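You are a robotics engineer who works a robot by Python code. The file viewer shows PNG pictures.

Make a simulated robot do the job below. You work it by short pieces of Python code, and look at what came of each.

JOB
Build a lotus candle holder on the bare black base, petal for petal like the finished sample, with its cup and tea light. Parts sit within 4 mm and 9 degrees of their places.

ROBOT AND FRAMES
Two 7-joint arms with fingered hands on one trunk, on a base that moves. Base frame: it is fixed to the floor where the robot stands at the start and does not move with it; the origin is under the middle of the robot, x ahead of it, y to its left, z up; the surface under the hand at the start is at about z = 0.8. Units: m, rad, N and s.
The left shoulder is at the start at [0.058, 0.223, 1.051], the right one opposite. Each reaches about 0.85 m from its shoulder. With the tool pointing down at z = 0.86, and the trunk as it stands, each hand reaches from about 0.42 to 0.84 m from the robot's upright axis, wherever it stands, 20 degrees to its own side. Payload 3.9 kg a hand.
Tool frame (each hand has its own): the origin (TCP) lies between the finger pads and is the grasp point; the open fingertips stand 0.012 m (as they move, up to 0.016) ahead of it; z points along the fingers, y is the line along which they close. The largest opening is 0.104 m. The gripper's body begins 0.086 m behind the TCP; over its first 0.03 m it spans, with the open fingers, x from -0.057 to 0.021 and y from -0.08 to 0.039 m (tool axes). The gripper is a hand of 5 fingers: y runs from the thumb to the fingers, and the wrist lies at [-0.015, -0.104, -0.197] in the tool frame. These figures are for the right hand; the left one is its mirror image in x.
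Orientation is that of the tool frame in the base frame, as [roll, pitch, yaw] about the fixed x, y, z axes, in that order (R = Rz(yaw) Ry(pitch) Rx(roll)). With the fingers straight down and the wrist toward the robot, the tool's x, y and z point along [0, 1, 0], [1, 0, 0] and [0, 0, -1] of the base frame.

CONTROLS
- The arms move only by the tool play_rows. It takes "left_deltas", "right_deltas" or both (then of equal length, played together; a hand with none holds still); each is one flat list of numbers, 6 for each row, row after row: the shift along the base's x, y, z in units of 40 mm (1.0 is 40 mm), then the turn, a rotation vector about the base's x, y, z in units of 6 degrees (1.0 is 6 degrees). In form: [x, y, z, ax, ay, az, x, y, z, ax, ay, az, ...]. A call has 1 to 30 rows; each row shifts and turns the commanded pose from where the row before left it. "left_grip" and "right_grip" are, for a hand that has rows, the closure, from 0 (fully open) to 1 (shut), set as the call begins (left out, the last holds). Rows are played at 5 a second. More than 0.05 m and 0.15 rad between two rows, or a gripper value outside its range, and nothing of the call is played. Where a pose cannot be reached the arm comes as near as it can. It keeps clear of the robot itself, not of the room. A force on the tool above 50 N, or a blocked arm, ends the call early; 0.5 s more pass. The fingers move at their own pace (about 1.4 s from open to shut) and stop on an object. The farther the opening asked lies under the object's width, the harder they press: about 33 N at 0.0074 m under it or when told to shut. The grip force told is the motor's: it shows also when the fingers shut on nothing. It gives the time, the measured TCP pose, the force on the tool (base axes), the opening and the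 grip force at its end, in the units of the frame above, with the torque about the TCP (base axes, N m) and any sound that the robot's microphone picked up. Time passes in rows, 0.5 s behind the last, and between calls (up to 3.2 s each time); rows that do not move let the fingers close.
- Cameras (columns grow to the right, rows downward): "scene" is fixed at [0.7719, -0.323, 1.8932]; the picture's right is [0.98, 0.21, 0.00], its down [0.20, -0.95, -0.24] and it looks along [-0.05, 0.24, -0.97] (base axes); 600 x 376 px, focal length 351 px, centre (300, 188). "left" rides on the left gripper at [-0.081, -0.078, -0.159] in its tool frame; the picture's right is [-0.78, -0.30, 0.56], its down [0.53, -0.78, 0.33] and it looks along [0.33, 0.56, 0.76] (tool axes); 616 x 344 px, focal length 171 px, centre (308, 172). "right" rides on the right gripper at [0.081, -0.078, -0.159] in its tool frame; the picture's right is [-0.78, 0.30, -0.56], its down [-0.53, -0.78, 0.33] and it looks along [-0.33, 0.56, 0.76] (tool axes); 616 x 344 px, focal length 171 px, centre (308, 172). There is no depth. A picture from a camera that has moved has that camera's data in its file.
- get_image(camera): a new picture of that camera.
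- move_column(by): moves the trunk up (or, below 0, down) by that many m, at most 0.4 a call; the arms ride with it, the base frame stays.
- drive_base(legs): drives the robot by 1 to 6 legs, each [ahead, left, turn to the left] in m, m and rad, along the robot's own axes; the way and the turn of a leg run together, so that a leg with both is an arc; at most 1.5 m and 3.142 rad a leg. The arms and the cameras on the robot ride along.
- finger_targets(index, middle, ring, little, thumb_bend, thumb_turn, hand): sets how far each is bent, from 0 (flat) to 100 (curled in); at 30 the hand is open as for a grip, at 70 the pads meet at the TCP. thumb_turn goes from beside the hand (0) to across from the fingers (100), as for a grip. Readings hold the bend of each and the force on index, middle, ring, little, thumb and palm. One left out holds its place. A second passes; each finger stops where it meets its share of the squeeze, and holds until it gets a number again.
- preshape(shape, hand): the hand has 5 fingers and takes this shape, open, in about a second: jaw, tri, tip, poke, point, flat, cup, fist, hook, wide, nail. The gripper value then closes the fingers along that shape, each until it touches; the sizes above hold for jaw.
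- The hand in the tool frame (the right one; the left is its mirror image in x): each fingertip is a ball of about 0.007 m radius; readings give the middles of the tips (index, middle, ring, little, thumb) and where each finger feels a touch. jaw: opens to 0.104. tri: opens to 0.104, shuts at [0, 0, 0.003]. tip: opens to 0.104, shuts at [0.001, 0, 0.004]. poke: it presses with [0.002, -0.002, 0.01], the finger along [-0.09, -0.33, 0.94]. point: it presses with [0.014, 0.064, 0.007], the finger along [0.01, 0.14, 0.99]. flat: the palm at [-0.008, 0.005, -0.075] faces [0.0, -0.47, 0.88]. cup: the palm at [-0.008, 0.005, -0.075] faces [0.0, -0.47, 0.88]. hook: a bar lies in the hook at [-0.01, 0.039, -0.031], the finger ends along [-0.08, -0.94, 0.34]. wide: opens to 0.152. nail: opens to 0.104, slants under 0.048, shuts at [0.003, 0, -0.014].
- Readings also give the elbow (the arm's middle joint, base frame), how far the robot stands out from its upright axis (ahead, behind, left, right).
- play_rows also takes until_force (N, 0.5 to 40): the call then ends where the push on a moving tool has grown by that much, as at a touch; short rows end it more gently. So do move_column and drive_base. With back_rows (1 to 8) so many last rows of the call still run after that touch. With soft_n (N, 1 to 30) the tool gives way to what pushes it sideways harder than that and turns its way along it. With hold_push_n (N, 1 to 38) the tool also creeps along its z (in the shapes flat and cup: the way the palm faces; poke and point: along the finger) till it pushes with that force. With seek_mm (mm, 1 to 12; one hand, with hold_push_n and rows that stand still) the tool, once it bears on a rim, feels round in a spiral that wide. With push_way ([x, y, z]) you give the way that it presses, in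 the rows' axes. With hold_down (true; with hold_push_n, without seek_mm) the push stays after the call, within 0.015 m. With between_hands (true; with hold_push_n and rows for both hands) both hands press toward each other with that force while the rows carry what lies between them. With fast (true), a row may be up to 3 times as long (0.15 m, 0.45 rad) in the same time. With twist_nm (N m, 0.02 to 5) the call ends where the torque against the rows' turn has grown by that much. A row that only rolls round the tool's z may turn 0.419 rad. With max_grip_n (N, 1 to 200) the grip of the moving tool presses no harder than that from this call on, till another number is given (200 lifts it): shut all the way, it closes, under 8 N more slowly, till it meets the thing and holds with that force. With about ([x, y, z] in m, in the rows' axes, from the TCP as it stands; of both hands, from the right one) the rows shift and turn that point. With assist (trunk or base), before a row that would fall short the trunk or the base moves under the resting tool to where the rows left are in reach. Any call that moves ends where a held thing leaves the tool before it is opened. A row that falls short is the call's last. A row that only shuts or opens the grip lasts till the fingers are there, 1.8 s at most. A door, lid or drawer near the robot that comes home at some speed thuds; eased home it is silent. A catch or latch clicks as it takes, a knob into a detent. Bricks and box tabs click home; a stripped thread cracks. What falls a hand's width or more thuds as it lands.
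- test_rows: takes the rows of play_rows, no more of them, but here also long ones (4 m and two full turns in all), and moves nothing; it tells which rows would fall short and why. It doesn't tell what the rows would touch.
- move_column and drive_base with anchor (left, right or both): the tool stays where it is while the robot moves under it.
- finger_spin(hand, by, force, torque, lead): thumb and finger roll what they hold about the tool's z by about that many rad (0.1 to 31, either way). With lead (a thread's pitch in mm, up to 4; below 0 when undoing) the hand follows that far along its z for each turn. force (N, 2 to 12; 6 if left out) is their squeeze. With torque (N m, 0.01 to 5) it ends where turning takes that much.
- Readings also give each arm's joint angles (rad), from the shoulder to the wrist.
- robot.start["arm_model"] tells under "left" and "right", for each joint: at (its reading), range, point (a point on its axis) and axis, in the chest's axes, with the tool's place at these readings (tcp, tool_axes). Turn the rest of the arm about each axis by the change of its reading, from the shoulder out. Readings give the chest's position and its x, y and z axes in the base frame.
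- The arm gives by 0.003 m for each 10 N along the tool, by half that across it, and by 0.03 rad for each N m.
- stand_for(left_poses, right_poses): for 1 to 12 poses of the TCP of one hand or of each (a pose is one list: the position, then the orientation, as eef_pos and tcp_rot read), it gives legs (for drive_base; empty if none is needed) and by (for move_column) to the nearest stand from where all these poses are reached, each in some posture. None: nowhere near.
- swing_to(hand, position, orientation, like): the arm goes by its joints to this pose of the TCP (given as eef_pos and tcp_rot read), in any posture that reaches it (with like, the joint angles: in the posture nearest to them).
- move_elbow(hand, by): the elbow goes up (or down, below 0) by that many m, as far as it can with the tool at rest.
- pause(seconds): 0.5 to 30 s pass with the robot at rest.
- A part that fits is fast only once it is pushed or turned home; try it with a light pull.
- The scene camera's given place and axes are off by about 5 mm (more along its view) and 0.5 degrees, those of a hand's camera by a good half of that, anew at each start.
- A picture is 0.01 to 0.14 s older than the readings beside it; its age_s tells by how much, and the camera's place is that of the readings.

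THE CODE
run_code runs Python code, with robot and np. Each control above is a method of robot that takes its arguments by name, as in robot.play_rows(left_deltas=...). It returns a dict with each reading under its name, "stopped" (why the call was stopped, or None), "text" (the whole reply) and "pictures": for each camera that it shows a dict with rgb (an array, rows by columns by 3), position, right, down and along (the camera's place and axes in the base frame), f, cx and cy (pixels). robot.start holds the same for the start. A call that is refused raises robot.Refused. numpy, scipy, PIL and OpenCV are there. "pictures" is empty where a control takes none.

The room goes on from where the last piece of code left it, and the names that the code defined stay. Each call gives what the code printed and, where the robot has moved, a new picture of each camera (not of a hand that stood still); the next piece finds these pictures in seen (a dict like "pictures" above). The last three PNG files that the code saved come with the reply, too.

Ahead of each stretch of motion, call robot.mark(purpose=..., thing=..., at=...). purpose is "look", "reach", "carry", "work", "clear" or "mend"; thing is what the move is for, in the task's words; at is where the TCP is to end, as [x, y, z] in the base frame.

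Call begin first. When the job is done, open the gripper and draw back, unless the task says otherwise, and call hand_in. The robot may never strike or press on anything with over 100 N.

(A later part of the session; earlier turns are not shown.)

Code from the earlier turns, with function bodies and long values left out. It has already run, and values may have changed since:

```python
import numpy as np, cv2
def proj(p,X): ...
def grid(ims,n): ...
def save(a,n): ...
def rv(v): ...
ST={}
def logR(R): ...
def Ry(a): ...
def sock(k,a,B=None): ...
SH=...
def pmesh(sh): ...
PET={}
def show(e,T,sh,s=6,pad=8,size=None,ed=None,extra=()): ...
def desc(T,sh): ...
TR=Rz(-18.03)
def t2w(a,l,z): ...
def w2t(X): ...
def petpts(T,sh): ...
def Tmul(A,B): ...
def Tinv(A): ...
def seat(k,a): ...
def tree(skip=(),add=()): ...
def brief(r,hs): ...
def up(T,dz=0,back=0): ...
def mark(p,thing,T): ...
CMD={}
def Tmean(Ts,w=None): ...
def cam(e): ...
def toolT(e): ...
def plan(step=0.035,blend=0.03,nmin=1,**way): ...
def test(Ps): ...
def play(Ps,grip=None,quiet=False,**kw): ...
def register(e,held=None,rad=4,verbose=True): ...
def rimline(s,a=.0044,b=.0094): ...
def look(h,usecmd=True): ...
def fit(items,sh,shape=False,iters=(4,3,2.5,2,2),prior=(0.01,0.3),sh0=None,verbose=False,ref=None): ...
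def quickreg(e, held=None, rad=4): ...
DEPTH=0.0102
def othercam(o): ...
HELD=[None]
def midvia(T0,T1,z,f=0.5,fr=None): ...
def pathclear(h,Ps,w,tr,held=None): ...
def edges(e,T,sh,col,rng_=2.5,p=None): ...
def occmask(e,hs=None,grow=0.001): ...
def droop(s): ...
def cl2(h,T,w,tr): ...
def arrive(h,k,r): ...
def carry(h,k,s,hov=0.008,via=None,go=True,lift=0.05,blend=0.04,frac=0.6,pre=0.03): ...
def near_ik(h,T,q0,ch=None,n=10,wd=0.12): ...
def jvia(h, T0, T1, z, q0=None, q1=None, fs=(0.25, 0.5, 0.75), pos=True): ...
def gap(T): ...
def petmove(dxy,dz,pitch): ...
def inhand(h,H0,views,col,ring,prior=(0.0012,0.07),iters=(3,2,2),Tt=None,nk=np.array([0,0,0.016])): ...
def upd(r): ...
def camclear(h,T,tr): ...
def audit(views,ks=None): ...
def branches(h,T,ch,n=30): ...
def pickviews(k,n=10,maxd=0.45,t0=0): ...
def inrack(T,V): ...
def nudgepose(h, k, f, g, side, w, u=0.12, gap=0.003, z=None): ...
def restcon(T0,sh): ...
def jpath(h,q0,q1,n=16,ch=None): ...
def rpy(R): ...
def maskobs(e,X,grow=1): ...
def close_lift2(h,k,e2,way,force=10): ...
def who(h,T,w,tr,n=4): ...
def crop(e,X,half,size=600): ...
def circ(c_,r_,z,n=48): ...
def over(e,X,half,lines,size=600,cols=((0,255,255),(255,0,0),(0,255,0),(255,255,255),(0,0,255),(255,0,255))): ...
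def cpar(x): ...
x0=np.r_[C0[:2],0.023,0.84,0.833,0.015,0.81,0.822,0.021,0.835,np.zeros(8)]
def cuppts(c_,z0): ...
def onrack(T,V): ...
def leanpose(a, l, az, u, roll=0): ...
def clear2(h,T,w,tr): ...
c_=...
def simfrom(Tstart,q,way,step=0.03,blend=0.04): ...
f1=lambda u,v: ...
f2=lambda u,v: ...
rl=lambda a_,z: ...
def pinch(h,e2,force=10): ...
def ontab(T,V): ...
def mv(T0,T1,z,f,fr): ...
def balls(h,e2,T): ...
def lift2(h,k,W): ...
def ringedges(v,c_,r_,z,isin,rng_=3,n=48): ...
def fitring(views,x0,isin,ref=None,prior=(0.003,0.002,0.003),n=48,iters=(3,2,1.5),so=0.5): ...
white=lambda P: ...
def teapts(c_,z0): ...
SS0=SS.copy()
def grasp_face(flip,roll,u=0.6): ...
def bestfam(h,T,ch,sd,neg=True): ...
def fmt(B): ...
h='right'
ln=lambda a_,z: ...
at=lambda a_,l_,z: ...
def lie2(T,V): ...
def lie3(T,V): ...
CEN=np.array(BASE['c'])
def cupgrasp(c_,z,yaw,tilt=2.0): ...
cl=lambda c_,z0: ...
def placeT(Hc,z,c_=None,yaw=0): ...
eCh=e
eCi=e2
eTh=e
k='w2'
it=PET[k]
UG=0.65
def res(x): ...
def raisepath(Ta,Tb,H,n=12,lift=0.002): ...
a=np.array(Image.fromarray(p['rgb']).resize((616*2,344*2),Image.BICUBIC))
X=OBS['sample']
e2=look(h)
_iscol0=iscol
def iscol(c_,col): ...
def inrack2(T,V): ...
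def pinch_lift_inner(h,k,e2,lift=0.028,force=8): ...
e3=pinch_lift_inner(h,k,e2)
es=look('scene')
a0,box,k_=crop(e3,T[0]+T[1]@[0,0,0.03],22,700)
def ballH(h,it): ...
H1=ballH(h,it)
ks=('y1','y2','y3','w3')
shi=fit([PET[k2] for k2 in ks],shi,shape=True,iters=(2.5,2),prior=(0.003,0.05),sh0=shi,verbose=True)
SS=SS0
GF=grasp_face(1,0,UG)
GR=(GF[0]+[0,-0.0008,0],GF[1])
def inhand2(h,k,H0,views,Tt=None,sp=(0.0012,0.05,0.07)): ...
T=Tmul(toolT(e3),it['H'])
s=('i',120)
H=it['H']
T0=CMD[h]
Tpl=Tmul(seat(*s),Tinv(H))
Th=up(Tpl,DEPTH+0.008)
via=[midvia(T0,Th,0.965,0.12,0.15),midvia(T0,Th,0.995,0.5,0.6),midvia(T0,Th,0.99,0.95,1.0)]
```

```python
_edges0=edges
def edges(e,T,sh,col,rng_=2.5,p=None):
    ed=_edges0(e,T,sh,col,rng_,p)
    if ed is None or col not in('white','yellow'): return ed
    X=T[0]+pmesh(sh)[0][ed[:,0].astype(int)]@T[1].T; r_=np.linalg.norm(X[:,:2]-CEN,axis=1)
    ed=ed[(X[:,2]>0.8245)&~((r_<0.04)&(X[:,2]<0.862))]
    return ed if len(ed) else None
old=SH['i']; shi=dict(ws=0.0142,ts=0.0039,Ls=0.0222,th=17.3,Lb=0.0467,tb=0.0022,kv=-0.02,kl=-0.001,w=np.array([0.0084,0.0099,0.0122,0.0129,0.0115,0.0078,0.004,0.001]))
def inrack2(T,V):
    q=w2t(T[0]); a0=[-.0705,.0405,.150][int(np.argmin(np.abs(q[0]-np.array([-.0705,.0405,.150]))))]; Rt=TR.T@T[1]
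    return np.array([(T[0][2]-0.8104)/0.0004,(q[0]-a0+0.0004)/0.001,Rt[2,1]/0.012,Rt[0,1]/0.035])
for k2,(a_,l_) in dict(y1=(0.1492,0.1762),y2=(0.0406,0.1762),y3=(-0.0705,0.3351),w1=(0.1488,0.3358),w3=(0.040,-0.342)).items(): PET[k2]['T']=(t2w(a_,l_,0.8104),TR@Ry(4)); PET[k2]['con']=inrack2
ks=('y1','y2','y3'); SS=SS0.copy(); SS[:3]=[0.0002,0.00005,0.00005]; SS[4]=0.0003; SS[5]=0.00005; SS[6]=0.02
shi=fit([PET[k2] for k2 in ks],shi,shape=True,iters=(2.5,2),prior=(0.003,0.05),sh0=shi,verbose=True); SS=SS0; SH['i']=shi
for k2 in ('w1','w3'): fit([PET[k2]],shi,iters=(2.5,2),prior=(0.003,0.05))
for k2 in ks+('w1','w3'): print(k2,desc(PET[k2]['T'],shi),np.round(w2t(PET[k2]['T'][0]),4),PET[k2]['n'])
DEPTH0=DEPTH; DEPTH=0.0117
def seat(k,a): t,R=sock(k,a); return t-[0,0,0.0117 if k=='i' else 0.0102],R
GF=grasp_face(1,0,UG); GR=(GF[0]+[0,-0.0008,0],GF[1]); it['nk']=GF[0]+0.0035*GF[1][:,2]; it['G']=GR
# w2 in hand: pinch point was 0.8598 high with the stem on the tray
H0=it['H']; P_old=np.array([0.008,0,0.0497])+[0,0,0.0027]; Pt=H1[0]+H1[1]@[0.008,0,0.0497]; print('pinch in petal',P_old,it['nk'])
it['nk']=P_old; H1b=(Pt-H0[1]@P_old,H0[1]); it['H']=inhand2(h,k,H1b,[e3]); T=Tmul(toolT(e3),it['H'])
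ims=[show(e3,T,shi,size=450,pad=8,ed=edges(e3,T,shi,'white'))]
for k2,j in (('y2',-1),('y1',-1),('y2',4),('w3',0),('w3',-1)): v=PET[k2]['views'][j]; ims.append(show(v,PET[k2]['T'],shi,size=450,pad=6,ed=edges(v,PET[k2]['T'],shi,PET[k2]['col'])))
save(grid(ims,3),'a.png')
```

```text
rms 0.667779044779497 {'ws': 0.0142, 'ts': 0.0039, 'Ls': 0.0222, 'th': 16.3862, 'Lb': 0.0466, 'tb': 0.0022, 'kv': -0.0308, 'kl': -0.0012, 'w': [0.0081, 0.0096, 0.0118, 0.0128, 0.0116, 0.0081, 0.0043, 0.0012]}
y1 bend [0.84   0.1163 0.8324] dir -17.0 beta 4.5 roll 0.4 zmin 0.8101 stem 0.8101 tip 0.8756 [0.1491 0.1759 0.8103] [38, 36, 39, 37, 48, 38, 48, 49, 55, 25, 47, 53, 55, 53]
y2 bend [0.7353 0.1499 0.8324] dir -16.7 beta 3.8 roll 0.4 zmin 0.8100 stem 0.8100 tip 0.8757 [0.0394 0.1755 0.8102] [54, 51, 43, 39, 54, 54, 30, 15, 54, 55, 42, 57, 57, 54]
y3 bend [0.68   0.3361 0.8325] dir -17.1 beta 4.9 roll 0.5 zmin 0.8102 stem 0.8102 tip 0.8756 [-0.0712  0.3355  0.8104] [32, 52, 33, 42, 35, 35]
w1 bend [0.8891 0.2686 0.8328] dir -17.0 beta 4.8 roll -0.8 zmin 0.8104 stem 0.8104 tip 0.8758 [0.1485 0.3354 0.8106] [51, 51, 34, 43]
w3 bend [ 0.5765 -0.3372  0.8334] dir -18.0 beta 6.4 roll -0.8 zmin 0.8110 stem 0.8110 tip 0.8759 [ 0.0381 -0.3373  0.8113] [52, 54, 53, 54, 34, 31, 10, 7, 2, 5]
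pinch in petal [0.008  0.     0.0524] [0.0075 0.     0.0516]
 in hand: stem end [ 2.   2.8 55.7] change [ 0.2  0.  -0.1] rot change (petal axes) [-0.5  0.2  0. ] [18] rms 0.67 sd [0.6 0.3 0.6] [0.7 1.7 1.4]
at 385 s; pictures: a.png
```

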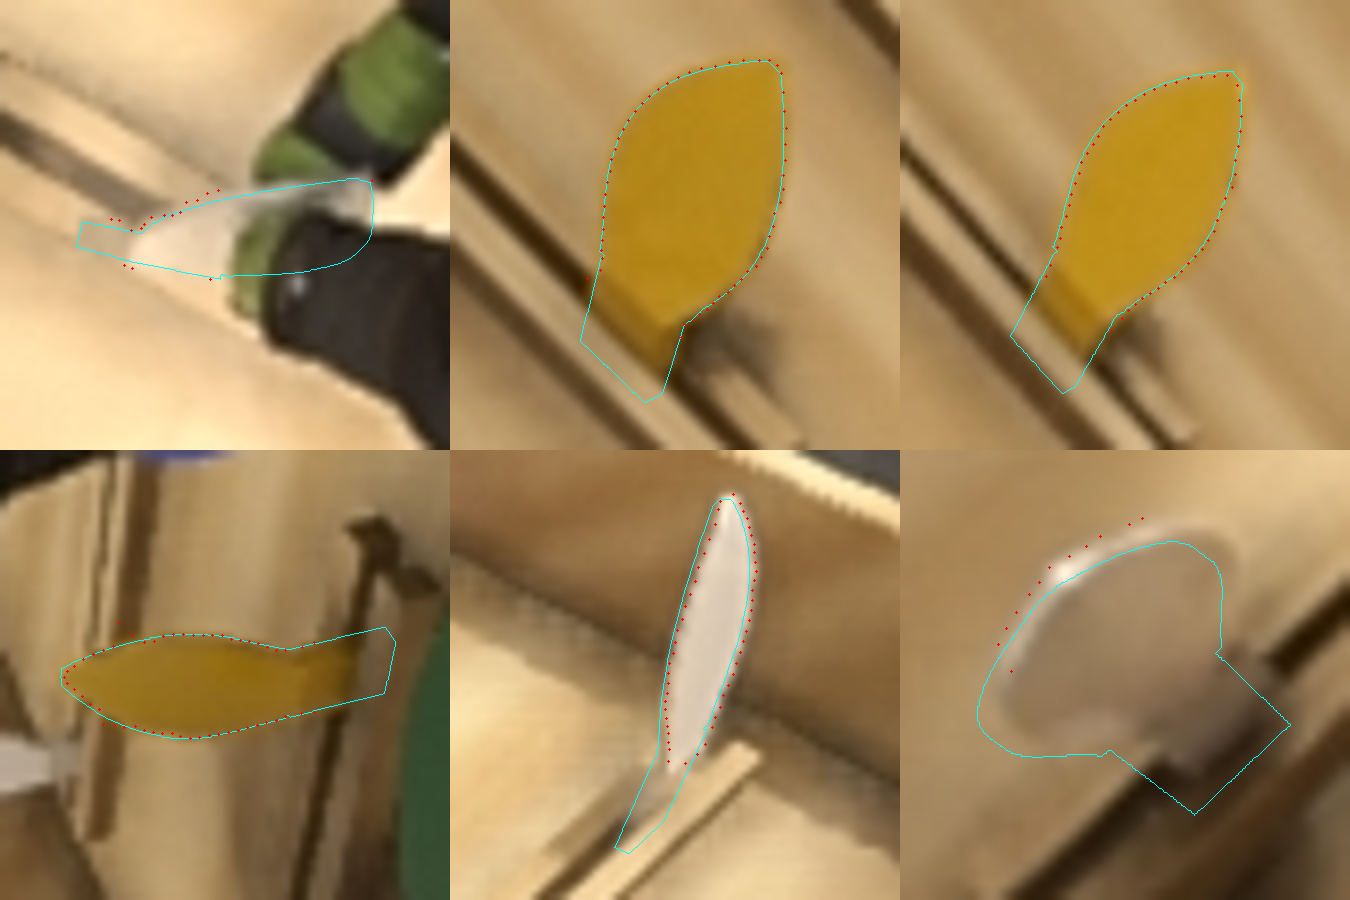

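```python
def check_inner(h,k,s,refit=True,sp=(0.0008,0.05,0.05)):
    it=PET[k]; shi=SH['i']; o='left' if h=='right' else 'right'
    e=look(h); hp=dict(T=Tmul(toolT(e),it['H']),ring='i'); HELD[0]=hp; register(e,hp); eo=othercam(o); es=look('scene'); e['occ']=occmask(e,grow=-0.0015); Tt=toolT(e)
    if refit: it['H']=inhand2(h,k,it['H'],[e,eo,es],Tt=Tt,sp=sp)
    T=Tmul(Tt,it['H']); E_=Tmul(Tinv(sock(*s)),T); print(' stem end in socket frame',np.round(E_[0]*1000,1),np.round(np.degrees(logR(E_[1])),1),'other cam reg',eo.get('reg'))
    ims=[show(x_,T,shi,size=500,pad=12,extra=[rimline(s)],ed=edges(x_,T,shi,it['col'])) for x_ in(e,eo,es)]
    raw=[crop(x_,T[0]+T[1]@[0,0,0.012],int(0.028*cam(x_)['f']/max(0.05,(T[0]-cam(x_)['position'])@cam(x_)['along']))+3,500)[0] for x_ in(e,eo,es)]
    save(grid(ims+raw,3),'a.png'); it['cv']=(e,eo,es); return e
def carry_inner(h,k,s,via,hov=0.008,go=True):
    it=PET[k]; H=it['H']; Tpl=Tmul(seat(*s),Tinv(H)); Th=up(Tpl,DEPTH+hov); out=sock(*s)[1][:,0]
    Ps=plan(blend=0.035,**{h:list(via)+[(Th[0]+out*0.006+[0,0,0.036],Th[1]),(Th[0]+out*0.003+[0,0,0.014],Th[1]),Th]}); tx=test(Ps); print(len(Ps[h]),tx); tr=tree([k])
    print(pathclear(h,Ps[h],0.003,tr,petpts(H,SH['i'])),'| seated',cl2(h,Tpl,0.011,tr))
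    if not go or 'every row' not in tx: return
    mark('carry',it['col']+' petal',Tpl); r=play(Ps); print(r.get(h+'_touch'),np.array(r[h+'_fingertips'])[[0,4]].tolist())
    if r['stopped']: return
    return check_inner(h,k,s)
H=it['H']; T0=CMD[h]; Tpl=Tmul(seat(*s),Tinv(H)); Th=up(Tpl,DEPTH+0.008); To=(Th[0]+sock(*s)[1][:,0]*0.008,Th[1])
via=[midvia(T0,To,0.965,0.12,0.15),midvia(T0,To,0.995,0.5,0.6),midvia(T0,To,0.992,0.97,1.0)]
e=carry_inner(h,k,s,via)
```

```text
20 every row is in reach
hand 67 91 106 107 102 99 90 83 79 77 77 79 87 86 85 88 77 49 32 25 (p1)
  petal 28 52 75 69 62 56 53 54 54 49 43 41 48 49 43 44 38 13 6 5
  arm min 182 end 182 q [1.99, 0.59, -1.57, 1.91, 1.9, -1.24, -0.42] elbow z 1.117 | seated   7 tea    17 p1    
right t 389.5 stop: None pos [0.636, 0.0351, 0.9217] F [0.1, 0.7, 0.3] w 0.0 gf 7.4 ff [9.2, 0.0, 0.0, 0.0, 9.3, 0.0] q [1.99, 0.597, -1.555, 1.92, 1.901, -1.255, -0.421]
    right joints allow a turn about the tool's z of: [3.316, -2.618]
   err mm [ 1.4 -0.7  0.1] deg [0.12 0.02 0.37]
[[0.0017, 0.0007, 0.0037], None, None, None, [0.0013, -0.0031, 0.0028]] [[0.0027, 0.0043, 0.004], [0.0008, -0.0093, 0.0031]]
 socks 0 []
 in hand: stem end [ 0.4  4.3 55.6] change [-1.6  1.5 -0.1] rot change (petal axes) [-3.1 -0.6 -8.1] [8, 0, 0] rms 0.34 sd [0.5 0.3 0.5] [0.9 1.7 1.6]
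 stem end in socket frame [ 0.  -2.3  7.5] [-3.1 -0.7 -7.8] other cam reg None
at 390 s; pictures: scene, right, a.png
```

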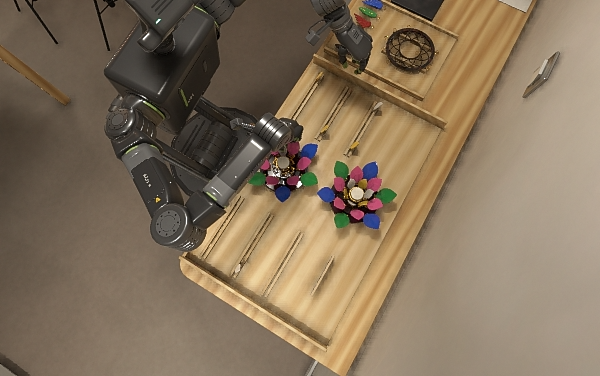

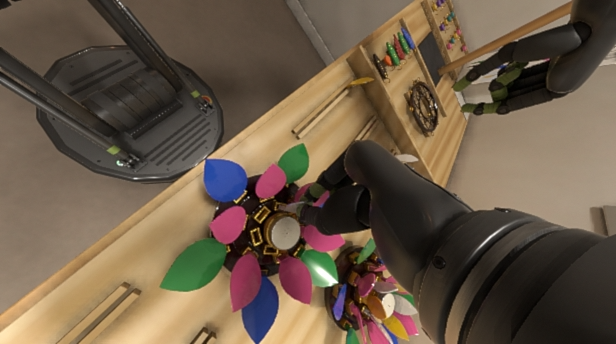

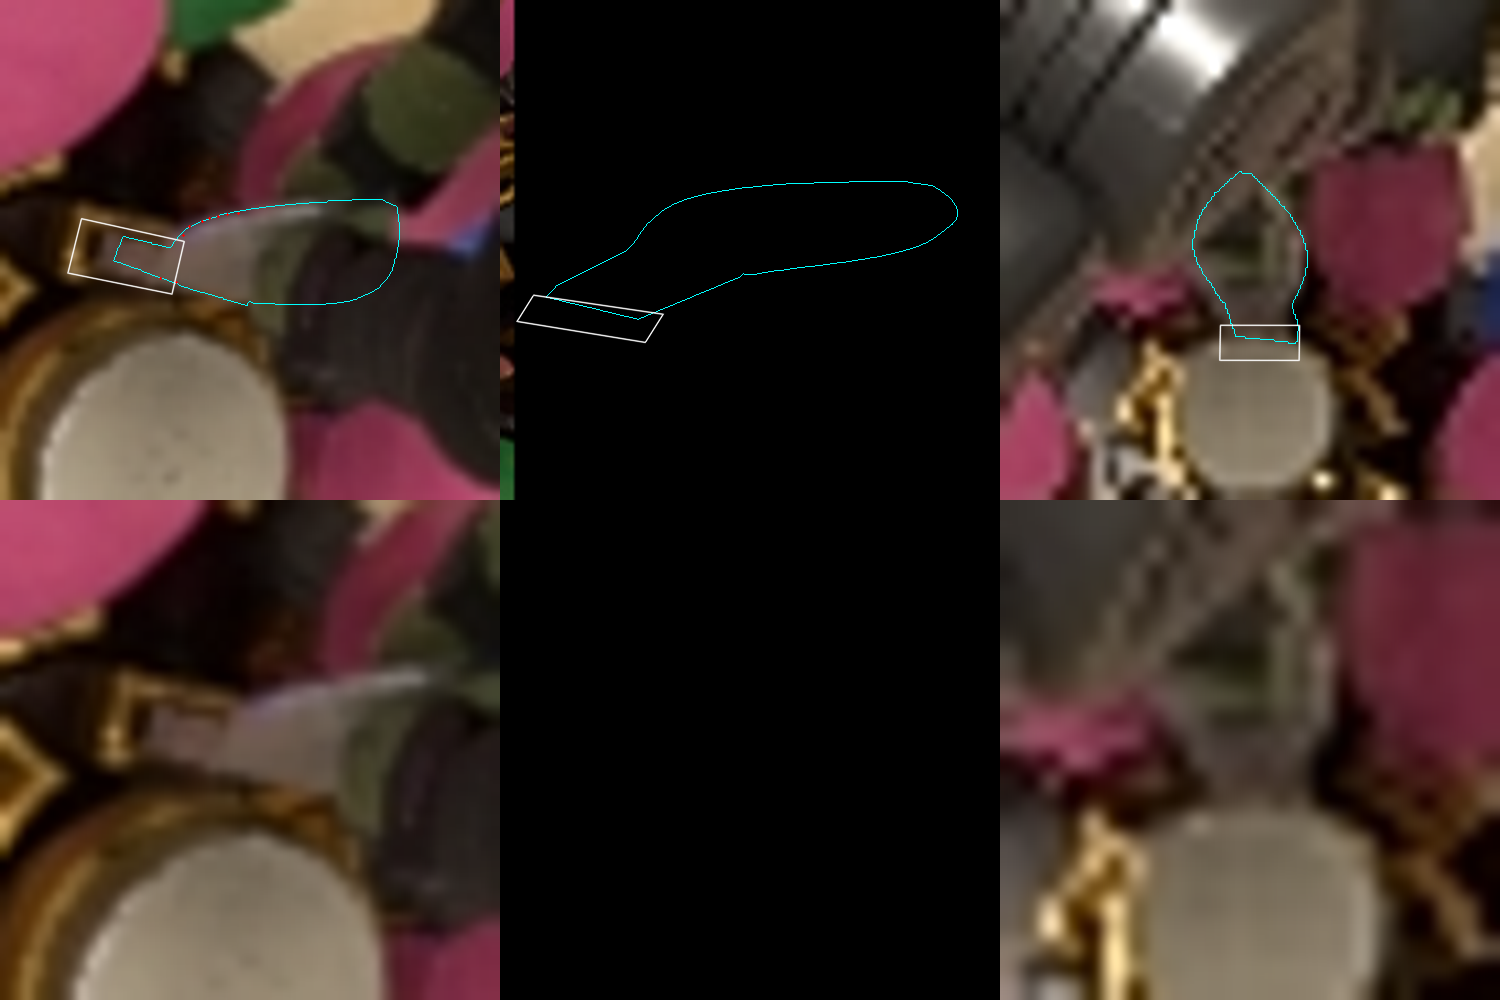

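```python
import inspect
print(h,k,s,it['H'],it['nk'],ST['right_fingertips'])
e=check_inner(h,k,s,refit=False)
```

```text
right w2 ('i', 120) (array([0.0004, 0.0043, 0.0556]), array([[ 0.1426,  0.9895, -0.0214],
       [ 0.9508, -0.143 , -0.2747],
       [-0.2749,  0.0188, -0.9613]])) [0.008  0.     0.0524] [[0.0027, 0.0043, 0.004], [-0.0076, -0.0021, -0.0595], [-0.0257, -0.0031, -0.0664], [-0.0374, -0.0061, -0.0704], [0.0008, -0.0093, 0.0031]]
 socks 0 []
 stem end in socket frame [ 0.  -2.3  7.5] [-3.1 -0.7 -7.8] other cam reg None
at 390 s; pictures: a.png
```

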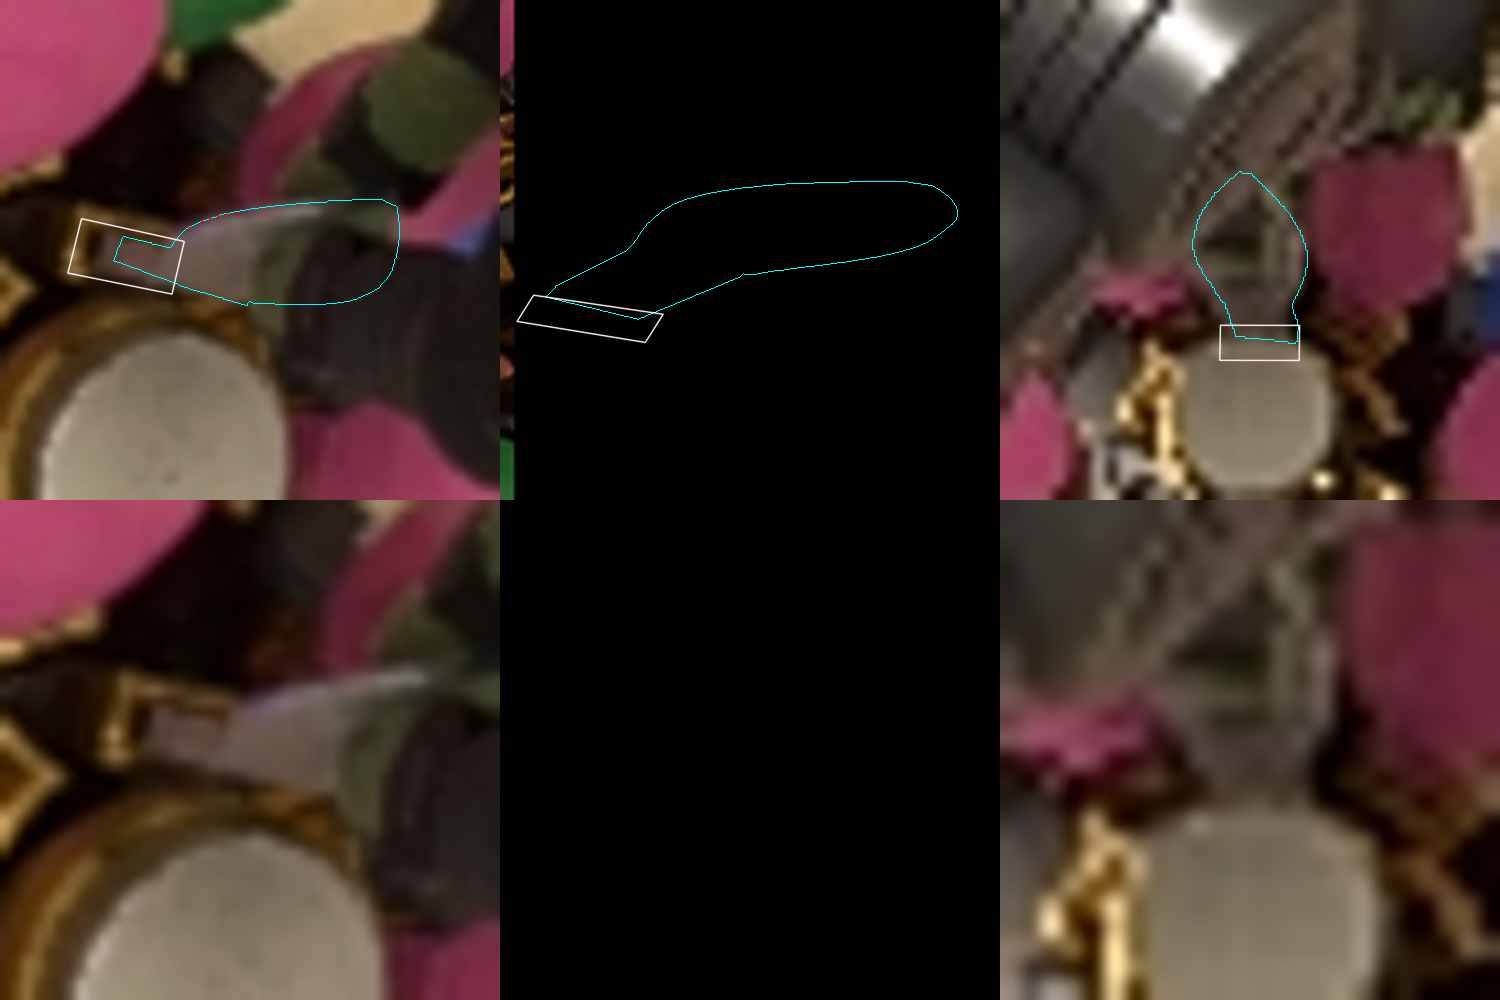

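```python
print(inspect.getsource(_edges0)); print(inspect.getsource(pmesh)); print(SH['i'])
Tt=toolT(e); T=Tmul(Tt,it['H'])
a,box,k_=over(e,T[0]+T[1]@[0,0,0.012],22,[rimline(s)],size=1100)
a=(255*(a/255.)**0.55).astype(np.uint8)
V,F=pmesh(shi)
save(a,'a.png'); print(box,k_)
rgb=cam(e)['rgb']
c_=proj(cam(e),T[0]); print(c_)
x0,y0=int(c_[0]),int(c_[1])
for y in range(y0-4,y0+5): print(y,[tuple(int(v) for v in rgb[y,x]) for x in range(x0-5,x0+6,1)])
X=Tmul(Tinv(sock(*s)),(cam(e)['position'],np.eye(3))); print('cam in socket frame',X[0])
```

```text
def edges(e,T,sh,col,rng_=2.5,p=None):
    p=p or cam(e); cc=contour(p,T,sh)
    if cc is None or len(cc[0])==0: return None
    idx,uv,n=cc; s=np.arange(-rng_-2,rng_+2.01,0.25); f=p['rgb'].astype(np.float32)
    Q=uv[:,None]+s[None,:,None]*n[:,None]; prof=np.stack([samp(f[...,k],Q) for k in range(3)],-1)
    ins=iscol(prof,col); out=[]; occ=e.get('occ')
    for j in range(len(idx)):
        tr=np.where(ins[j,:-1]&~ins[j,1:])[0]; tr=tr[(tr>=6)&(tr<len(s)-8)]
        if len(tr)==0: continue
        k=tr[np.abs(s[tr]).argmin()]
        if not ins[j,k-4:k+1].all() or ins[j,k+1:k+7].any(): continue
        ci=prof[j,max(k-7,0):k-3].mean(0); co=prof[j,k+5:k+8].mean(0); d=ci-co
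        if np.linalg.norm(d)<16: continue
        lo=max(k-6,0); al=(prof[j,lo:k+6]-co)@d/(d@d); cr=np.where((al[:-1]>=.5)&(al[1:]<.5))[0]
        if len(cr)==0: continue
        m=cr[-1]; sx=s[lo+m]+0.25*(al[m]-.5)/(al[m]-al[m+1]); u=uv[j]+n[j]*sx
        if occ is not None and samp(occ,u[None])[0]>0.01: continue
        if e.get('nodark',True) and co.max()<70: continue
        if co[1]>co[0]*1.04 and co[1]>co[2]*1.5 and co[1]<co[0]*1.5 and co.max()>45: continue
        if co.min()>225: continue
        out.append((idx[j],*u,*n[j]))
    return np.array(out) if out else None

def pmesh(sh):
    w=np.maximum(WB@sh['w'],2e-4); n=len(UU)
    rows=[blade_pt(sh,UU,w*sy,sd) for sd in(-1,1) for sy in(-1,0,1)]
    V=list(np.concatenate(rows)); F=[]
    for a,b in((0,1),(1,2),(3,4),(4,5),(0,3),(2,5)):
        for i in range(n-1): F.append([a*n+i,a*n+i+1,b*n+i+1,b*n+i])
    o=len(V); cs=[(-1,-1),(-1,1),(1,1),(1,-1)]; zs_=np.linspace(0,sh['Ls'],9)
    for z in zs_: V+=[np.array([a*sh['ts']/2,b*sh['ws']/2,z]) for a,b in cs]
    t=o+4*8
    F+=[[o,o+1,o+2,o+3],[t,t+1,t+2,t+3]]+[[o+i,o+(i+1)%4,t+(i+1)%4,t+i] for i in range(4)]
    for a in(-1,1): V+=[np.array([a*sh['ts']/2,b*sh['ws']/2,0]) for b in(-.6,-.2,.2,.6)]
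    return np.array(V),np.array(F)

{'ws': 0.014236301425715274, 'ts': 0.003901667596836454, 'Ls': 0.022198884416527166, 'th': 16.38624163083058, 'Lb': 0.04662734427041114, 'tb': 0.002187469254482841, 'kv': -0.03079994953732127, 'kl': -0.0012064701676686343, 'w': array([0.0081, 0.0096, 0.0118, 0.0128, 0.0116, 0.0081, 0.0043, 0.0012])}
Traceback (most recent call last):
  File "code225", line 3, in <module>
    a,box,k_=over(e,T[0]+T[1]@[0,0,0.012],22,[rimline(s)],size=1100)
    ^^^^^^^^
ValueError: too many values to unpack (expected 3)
at 390 s; pictures: none, as the robot has not moved
```

```python
Tt=toolT(e); T=Tmul(Tt,it['H'])
def gam(a,g=0.55): return (255*(a/255.)**g).astype(np.uint8)
def stemlines(T,sh):
    L=[]
    for z in (0,sh['Ls']): L.append(T[0]+np.array([[a*sh['ts']/2,b*sh['ws']/2,z] for a,b in[(-1,-1),(-1,1),(1,1),(1,-1),(-1,-1)]])@T[1].T)
    return L
a,box,k_=crop(e,T[0]+T[1]@[0,0,0.012],20,size=760)
b=over(e,T[0]+T[1]@[0,0,0.012],20,[rimline(s)]+stemlines(T,shi),size=760)
save(np.hstack([gam(a),gam(b)]),'a.png'); print(box,k_)
rgb=cam(e)['rgb']
c_=proj(cam(e),T[0]); print(c_)
x0,y0=int(c_[0]),int(c_[1])
for y in range(y0-4,y0+5): print(y,' '.join('%3d,%3d,%3d|'%tuple(int(v) for v in rgb[y,x]) for x in range(x0-5,x0+6,1)))
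X=Tmul(Tinv(sock(*s)),(cam(e)['position'],np.eye(3))); print('cam in socket frame',X[0])
```

```text
[268 189 308 229] 19.0
[285.2819 208.5436]
204  67, 42, 20|  66, 41, 19|  81, 56, 32|  88, 65, 39|  92, 69, 43|  86, 63, 40|  76, 54, 40|  65, 44, 42|  77, 56, 64|  96, 75, 86| 115, 95,104|
205  80, 58, 46|  63, 40, 25|  67, 43, 26|  66, 42, 22|  65, 41, 20|  69, 44, 25|  91, 66, 54| 103, 79, 78| 107, 84, 90| 112, 91, 99| 114, 94, 98|
206  86, 64, 57|  87, 65, 56|  92, 68, 58|  94, 70, 57|  88, 64, 50|  77, 53, 39| 101, 76, 67| 108, 84, 80| 110, 87, 86| 110, 88, 87| 108, 88, 84|
207  84, 62, 56|  90, 67, 59|  92, 68, 59|  95, 70, 61|  95, 71, 60|  92, 68, 57| 107, 84, 74| 110, 87, 79| 109, 87, 79| 109, 88, 80| 106, 86, 76|
208  86, 64, 55|  97, 74, 65|  97, 73, 63|  96, 72, 62|  92, 68, 59|  97, 75, 65| 106, 86, 76| 107, 87, 77| 107, 87, 76| 106, 85, 74| 105, 85, 73|
209  73, 52, 42|  89, 68, 58|  96, 74, 64|  94, 72, 63|  97, 76, 67| 100, 81, 71| 104, 85, 75| 102, 84, 73| 103, 84, 74| 101, 83, 72| 101, 83, 71|
210  41, 24, 14|  50, 31, 21|  55, 35, 25|  69, 50, 39|  89, 71, 61|  90, 73, 62|  95, 78, 69|  96, 80, 70|  97, 81, 71| 100, 82, 72| 100, 82, 70|
211  31, 16,  5|  36, 19,  8|  43, 24, 12|  48, 31, 17|  56, 39, 26|  53, 37, 25|  55, 40, 28|  63, 48, 37|  82, 66, 54|  89, 71, 58|  96, 76, 61|
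212  43, 26,  9|  43, 24,  8|  47, 27, 10|  49, 30, 12|  52, 34, 16|  45, 28, 11|  42, 26, 10|  36, 20,  3|  52, 34, 15|  62, 40, 17|  80, 53, 29|
cam in socket frame [0.002  0.0986 0.2296]
at 390 s; pictures: a.png
```

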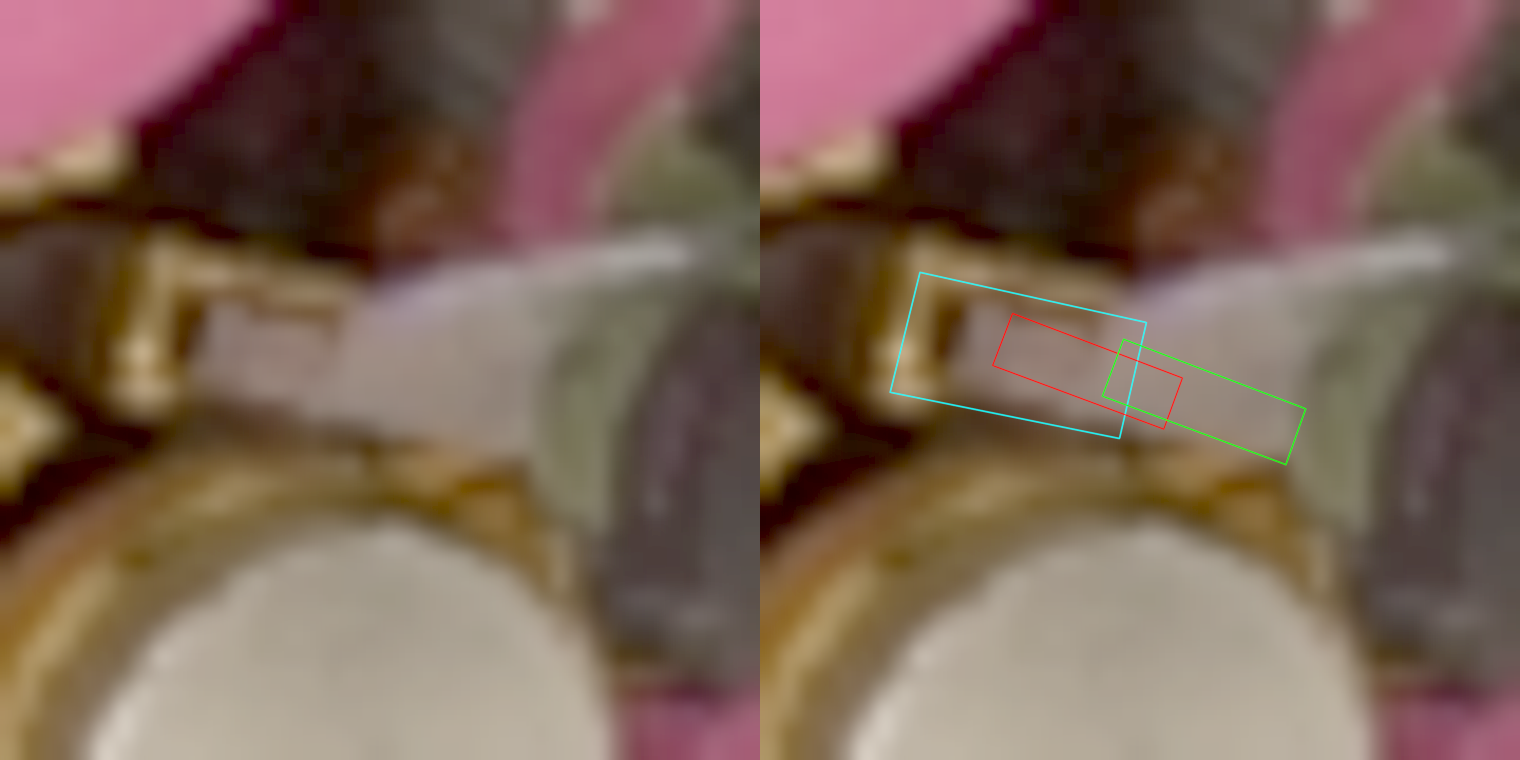

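```python
def iscol(c_,col):
    if col=='white':
        r,g,b=c_[...,0],c_[...,1],c_[...,2]
        return ((b>r*0.69)&(r>105)&(g<r*1.03)&(g>r*0.8))|((r>80)&(r<=125)&(b>r*0.58)&(g>r*0.71)&(g<r*0.92)&(b<g*1.1))
    return _iscol0(c_,col)
Tt=toolT(e); T=Tmul(Tt,it['H']); So=sock(*s); P=T[0]+T[1]@it['nk']
Rn=So[1]@rv(np.radians([0.3,-0.3,-2.0])); Tn=(P-Rn@it['nk'],Rn); print(np.round(Tmul(Tinv(So),Tn)[0]*1000,1))
H=Tmul(Tinv(Tt),Tn); H2=inhand2(h,k,H,[e],Tt=Tt,sp=(0.0008,0.1,0.1)); E_=Tmul(Tinv(So),Tmul(Tt,H2)); print(np.round(E_[0]*1000,1),np.round(np.degrees(logR(E_[1])),1))
save(np.hstack([gam(show(e,Tmul(Tt,x_),shi,size=700,pad=8,extra=[rimline(s)],ed=edges(e,Tmul(Tt,x_),shi,'white'))) for x_ in (H,H2)]),'a.png')
```

```text
[-0.2  0.1  7.5]
 in hand: stem end [ 2.1  3.6 55.9] change [-0.5  0.2  0.2] rot change (petal axes) [-1.3  0.2 -1. ] [29] rms 0.49 sd [0.4 0.2 0.5] [0.5 1.  1.2]
[-0.3 -0.5  7.3] [-1.  -0.1 -3. ]
at 390 s; pictures: a.png
```

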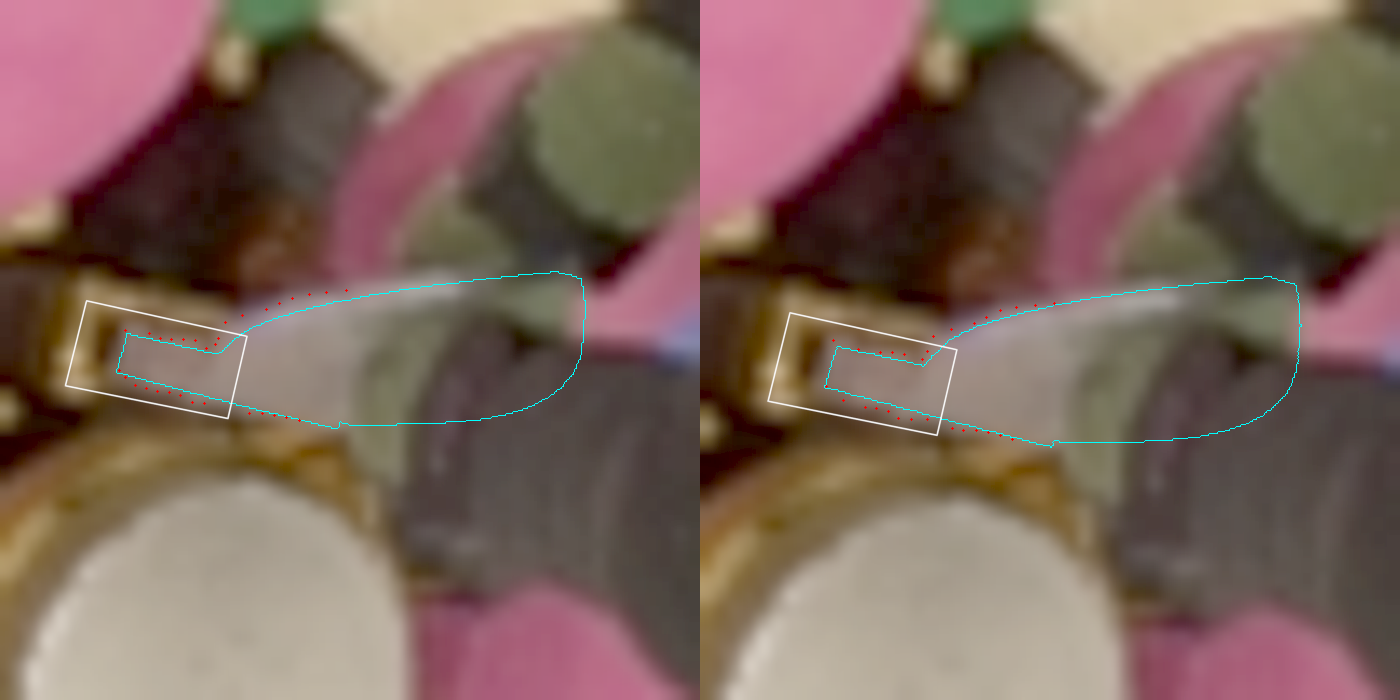

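```python
it['H']=Tmean([H,H2]) if True else H
it['H']=(it['H'][0]+toolT(e)[1].T@(-So[1][:,0]*0.0003),it['H'][1])
def insert_inner(h,k,s,e,force=3,over=0.001):
    it=PET[k]; H=it['H']; CMD[h]=toolT(e); Tpl=Tmul(seat(*s),Tinv(H)); mark('work',it['col']+' petal',Tpl)
    z0=(Tmul(CMD[h],H)[0]-sock(*s)[0])[2]
    zs=[max(z0-0.002,0.005),0.003]+list(np.arange(0.001,-0.006,-0.002))+list(np.arange(-0.0065,-DEPTH-over-0.0005,-0.0012))
    r=play({h:[up(Tpl,DEPTH+z) for z in zs]},until_force=force,quiet=True); print(' ',str(r['stopped'])[:30],'of',len(zs),r[h+'_force'],'w',r[h+'_width'],'gf',r[h+'_grasp_force'],r[h+'_finger forces'],[l for l in r['text'].split('\n') if 'sound' in l or 'click' in l or 'thud' in l])
    return look_inner(h,k,s)
def look_inner(h,k,s,sp=(0.0012,0.1,0.1)):
    it=PET[k]; H=it['H']; o='left' if h=='right' else 'right'
    e2=look(h,False); HELD[0]=dict(T=Tmul(toolT(e2),H),ring='i'); quickreg(e2,HELD[0]); Tt=toolT(e2); e2['occ']=occmask(e2,grow=-0.0015); eo=othercam(o); es=look('scene')
    E_=Tmul(Tinv(sock(*s)),Tmul(Tt,H)); print(' unchanged grip: stem end',np.round(E_[0]*1000,1),np.round(np.degrees(logR(E_[1])),1))
    H2=inhand2(h,k,H,[e2,eo,es],Tt=Tt,sp=sp); T=Tmul(Tt,H2); it['Tin']=T; E_=Tmul(Tinv(sock(*s)),T); print(' fitted: stem end',np.round(E_[0]*1000,1),np.round(np.degrees(logR(E_[1])),1))
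    ims=[gam(show(x_,T,shi,size=500,pad=10,extra=[rimline(s)],ed=edges(x_,T,shi,it['col'])),0.65) for x_ in(e2,eo,es)]
    raw=[gam(crop(x_,T[0]+T[1]@[0,0,0.022],int(0.032*cam(x_)['f']/max(0.05,(T[0]-cam(x_)['position'])@cam(x_)['along']))+3,500)[0],0.65) for x_ in(e2,eo,es)]
    save(grid(ims+raw,3),'a.png'); it['cv']=(e2,eo,es); return E_
E_=insert_inner(h,k,s,e)
```

```text
None of 12 [1.8, 0.4, 2.7] w 0.0 gf 8.0 [9.3, 0.1, 0.0, 0.0, 9.5, 0.1] []
 unchanged grip: stem end [ -1.3  -0.2 -11.6] [-0.2  0.3  0. ]
 in hand: stem end [ 2.5  6.9 54.9] change [ 0.2  3.7 -0.9] rot change (petal axes) [-1.1 -3.5 -4.9] [13, 0, 0] rms 0.40 sd [0.7 0.4 0.6] [1.4 1.9 2.3]
 fitted: stem end [  2.5  -0.9 -11.7] [-1.3 -3.2 -4.9]
at 392 s; pictures: scene, right, a.png
```

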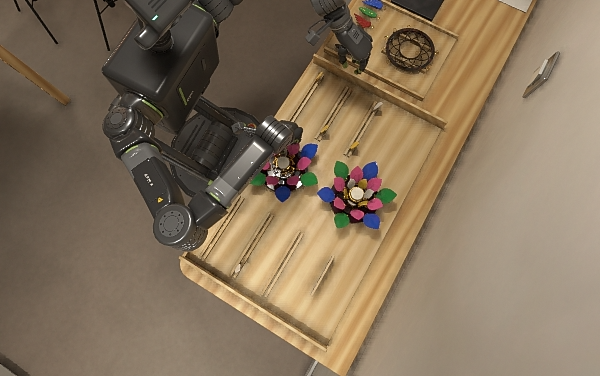

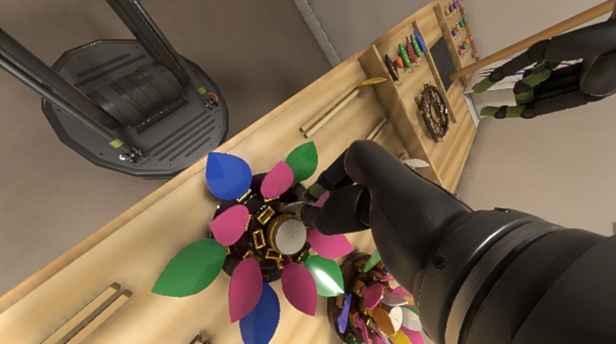

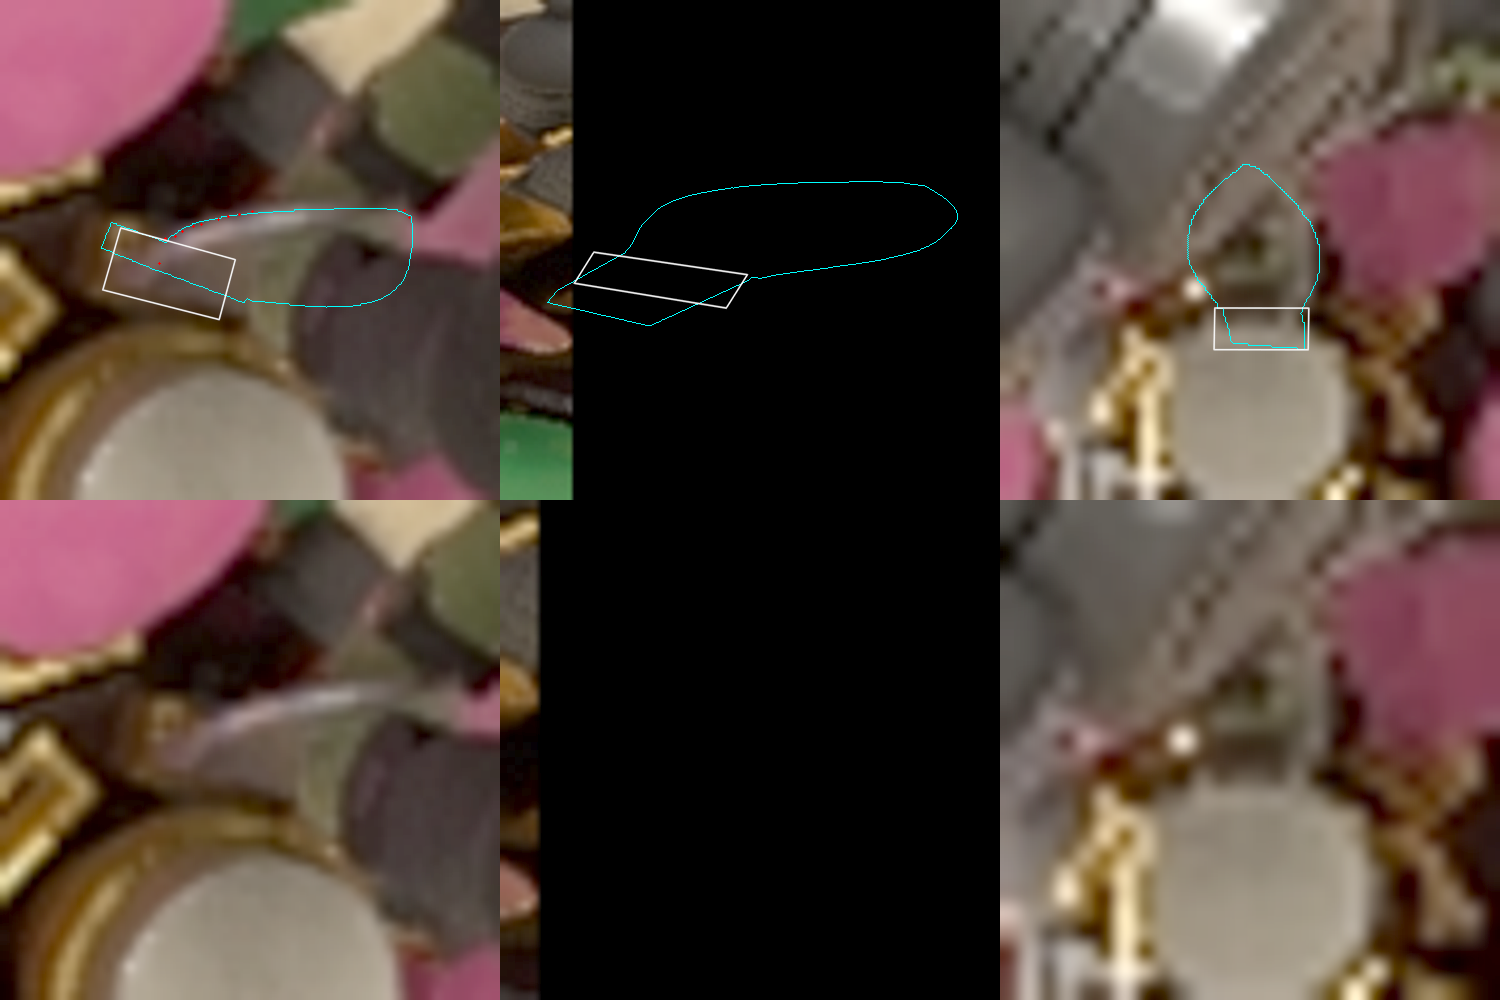

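```python
def release_inner(h,k,s,w=0.012,back=0.034,dz=0.016):
    it=PET[k]; T=CMD[h]; mark('clear',it['col']+' petal',up(T,dz,back)); it['T']=droop(s); it['placed']=s; it['con']=None
    r=play({h:[T]},grip={h:w},quiet=True); print(' opened',r[h+'_width'],r[h+'_force'],r[h+'_finger forces'])
    Ps=plan(step=0.016,**{h:[up(T,0.0,0.022),up(T,dz,back)]}); r=play(Ps,quiet=True); brief(r,[h])
    return verify_inner(h,k,s)
def verify_inner(h,k,s):
    it=PET[k]; HELD[0]=None; e=look(h); register(e,verbose=False); eo=othercam('left' if h=='right' else 'right'); es=look('scene'); vs=[e,eo,es]
    x_=dict(T=droop(s),col=it['col'],views=vs); fit([x_],shi,iters=(2,2),prior=(0.003,0.08)); E_=Tmul(Tinv(sock(*s)),x_['T']); it['views']=vs
    print(' placed',k,s,np.round(E_[0]*1000,1),np.round(np.degrees(logR(E_[1])),1),x_['n']); T=droop(s)
    ims=[gam(show(x_,T,shi,size=500,pad=10,extra=[rimline(s)]),0.65) for x_ in vs]
    raw=[gam(crop(x_,T[0]+T[1]@[0,0,0.03],int(0.04*cam(x_)['f']/max(0.05,(T[0]-cam(x_)['position'])@cam(x_)['along']))+3,500)[0],0.65) for x_ in vs]
    save(grid(ims+raw,3),'a.png'); return e
print(np.round(sock(*s)[1].T@CMD[h][1],2))
e=release_inner(h,k,s)
```

```text
[[ 0.23  0.94 -0.27]
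 [ 0.97 -0.24 -0.  ]
 [-0.07 -0.26 -0.96]]
 opened 0.0136 [-0.9, 0.9, 0.3] [0.1, 0.0, 0.1, 0.0, 0.0, 0.0]
right t 395.3 stop: None pos [0.6336, 0.0451, 0.9496] F [-0.6, 1.3, -1.3] w 0.0135 gf 0.1 ff [0.1, 0.0, 0.0, 0.0, 0.0, 0.1] q [2.035, 0.559, -1.529, 1.883, 1.965, -1.302, -0.45]
    right joints allow a turn about the tool's z of: [3.491, -2.618]
 placed w2 ('i', 120) [ -0.    2.8 -10.8] [ 2.6  3.9 -4.1] [33, 0, 9]
at 395 s; pictures: scene, right, a.png
```

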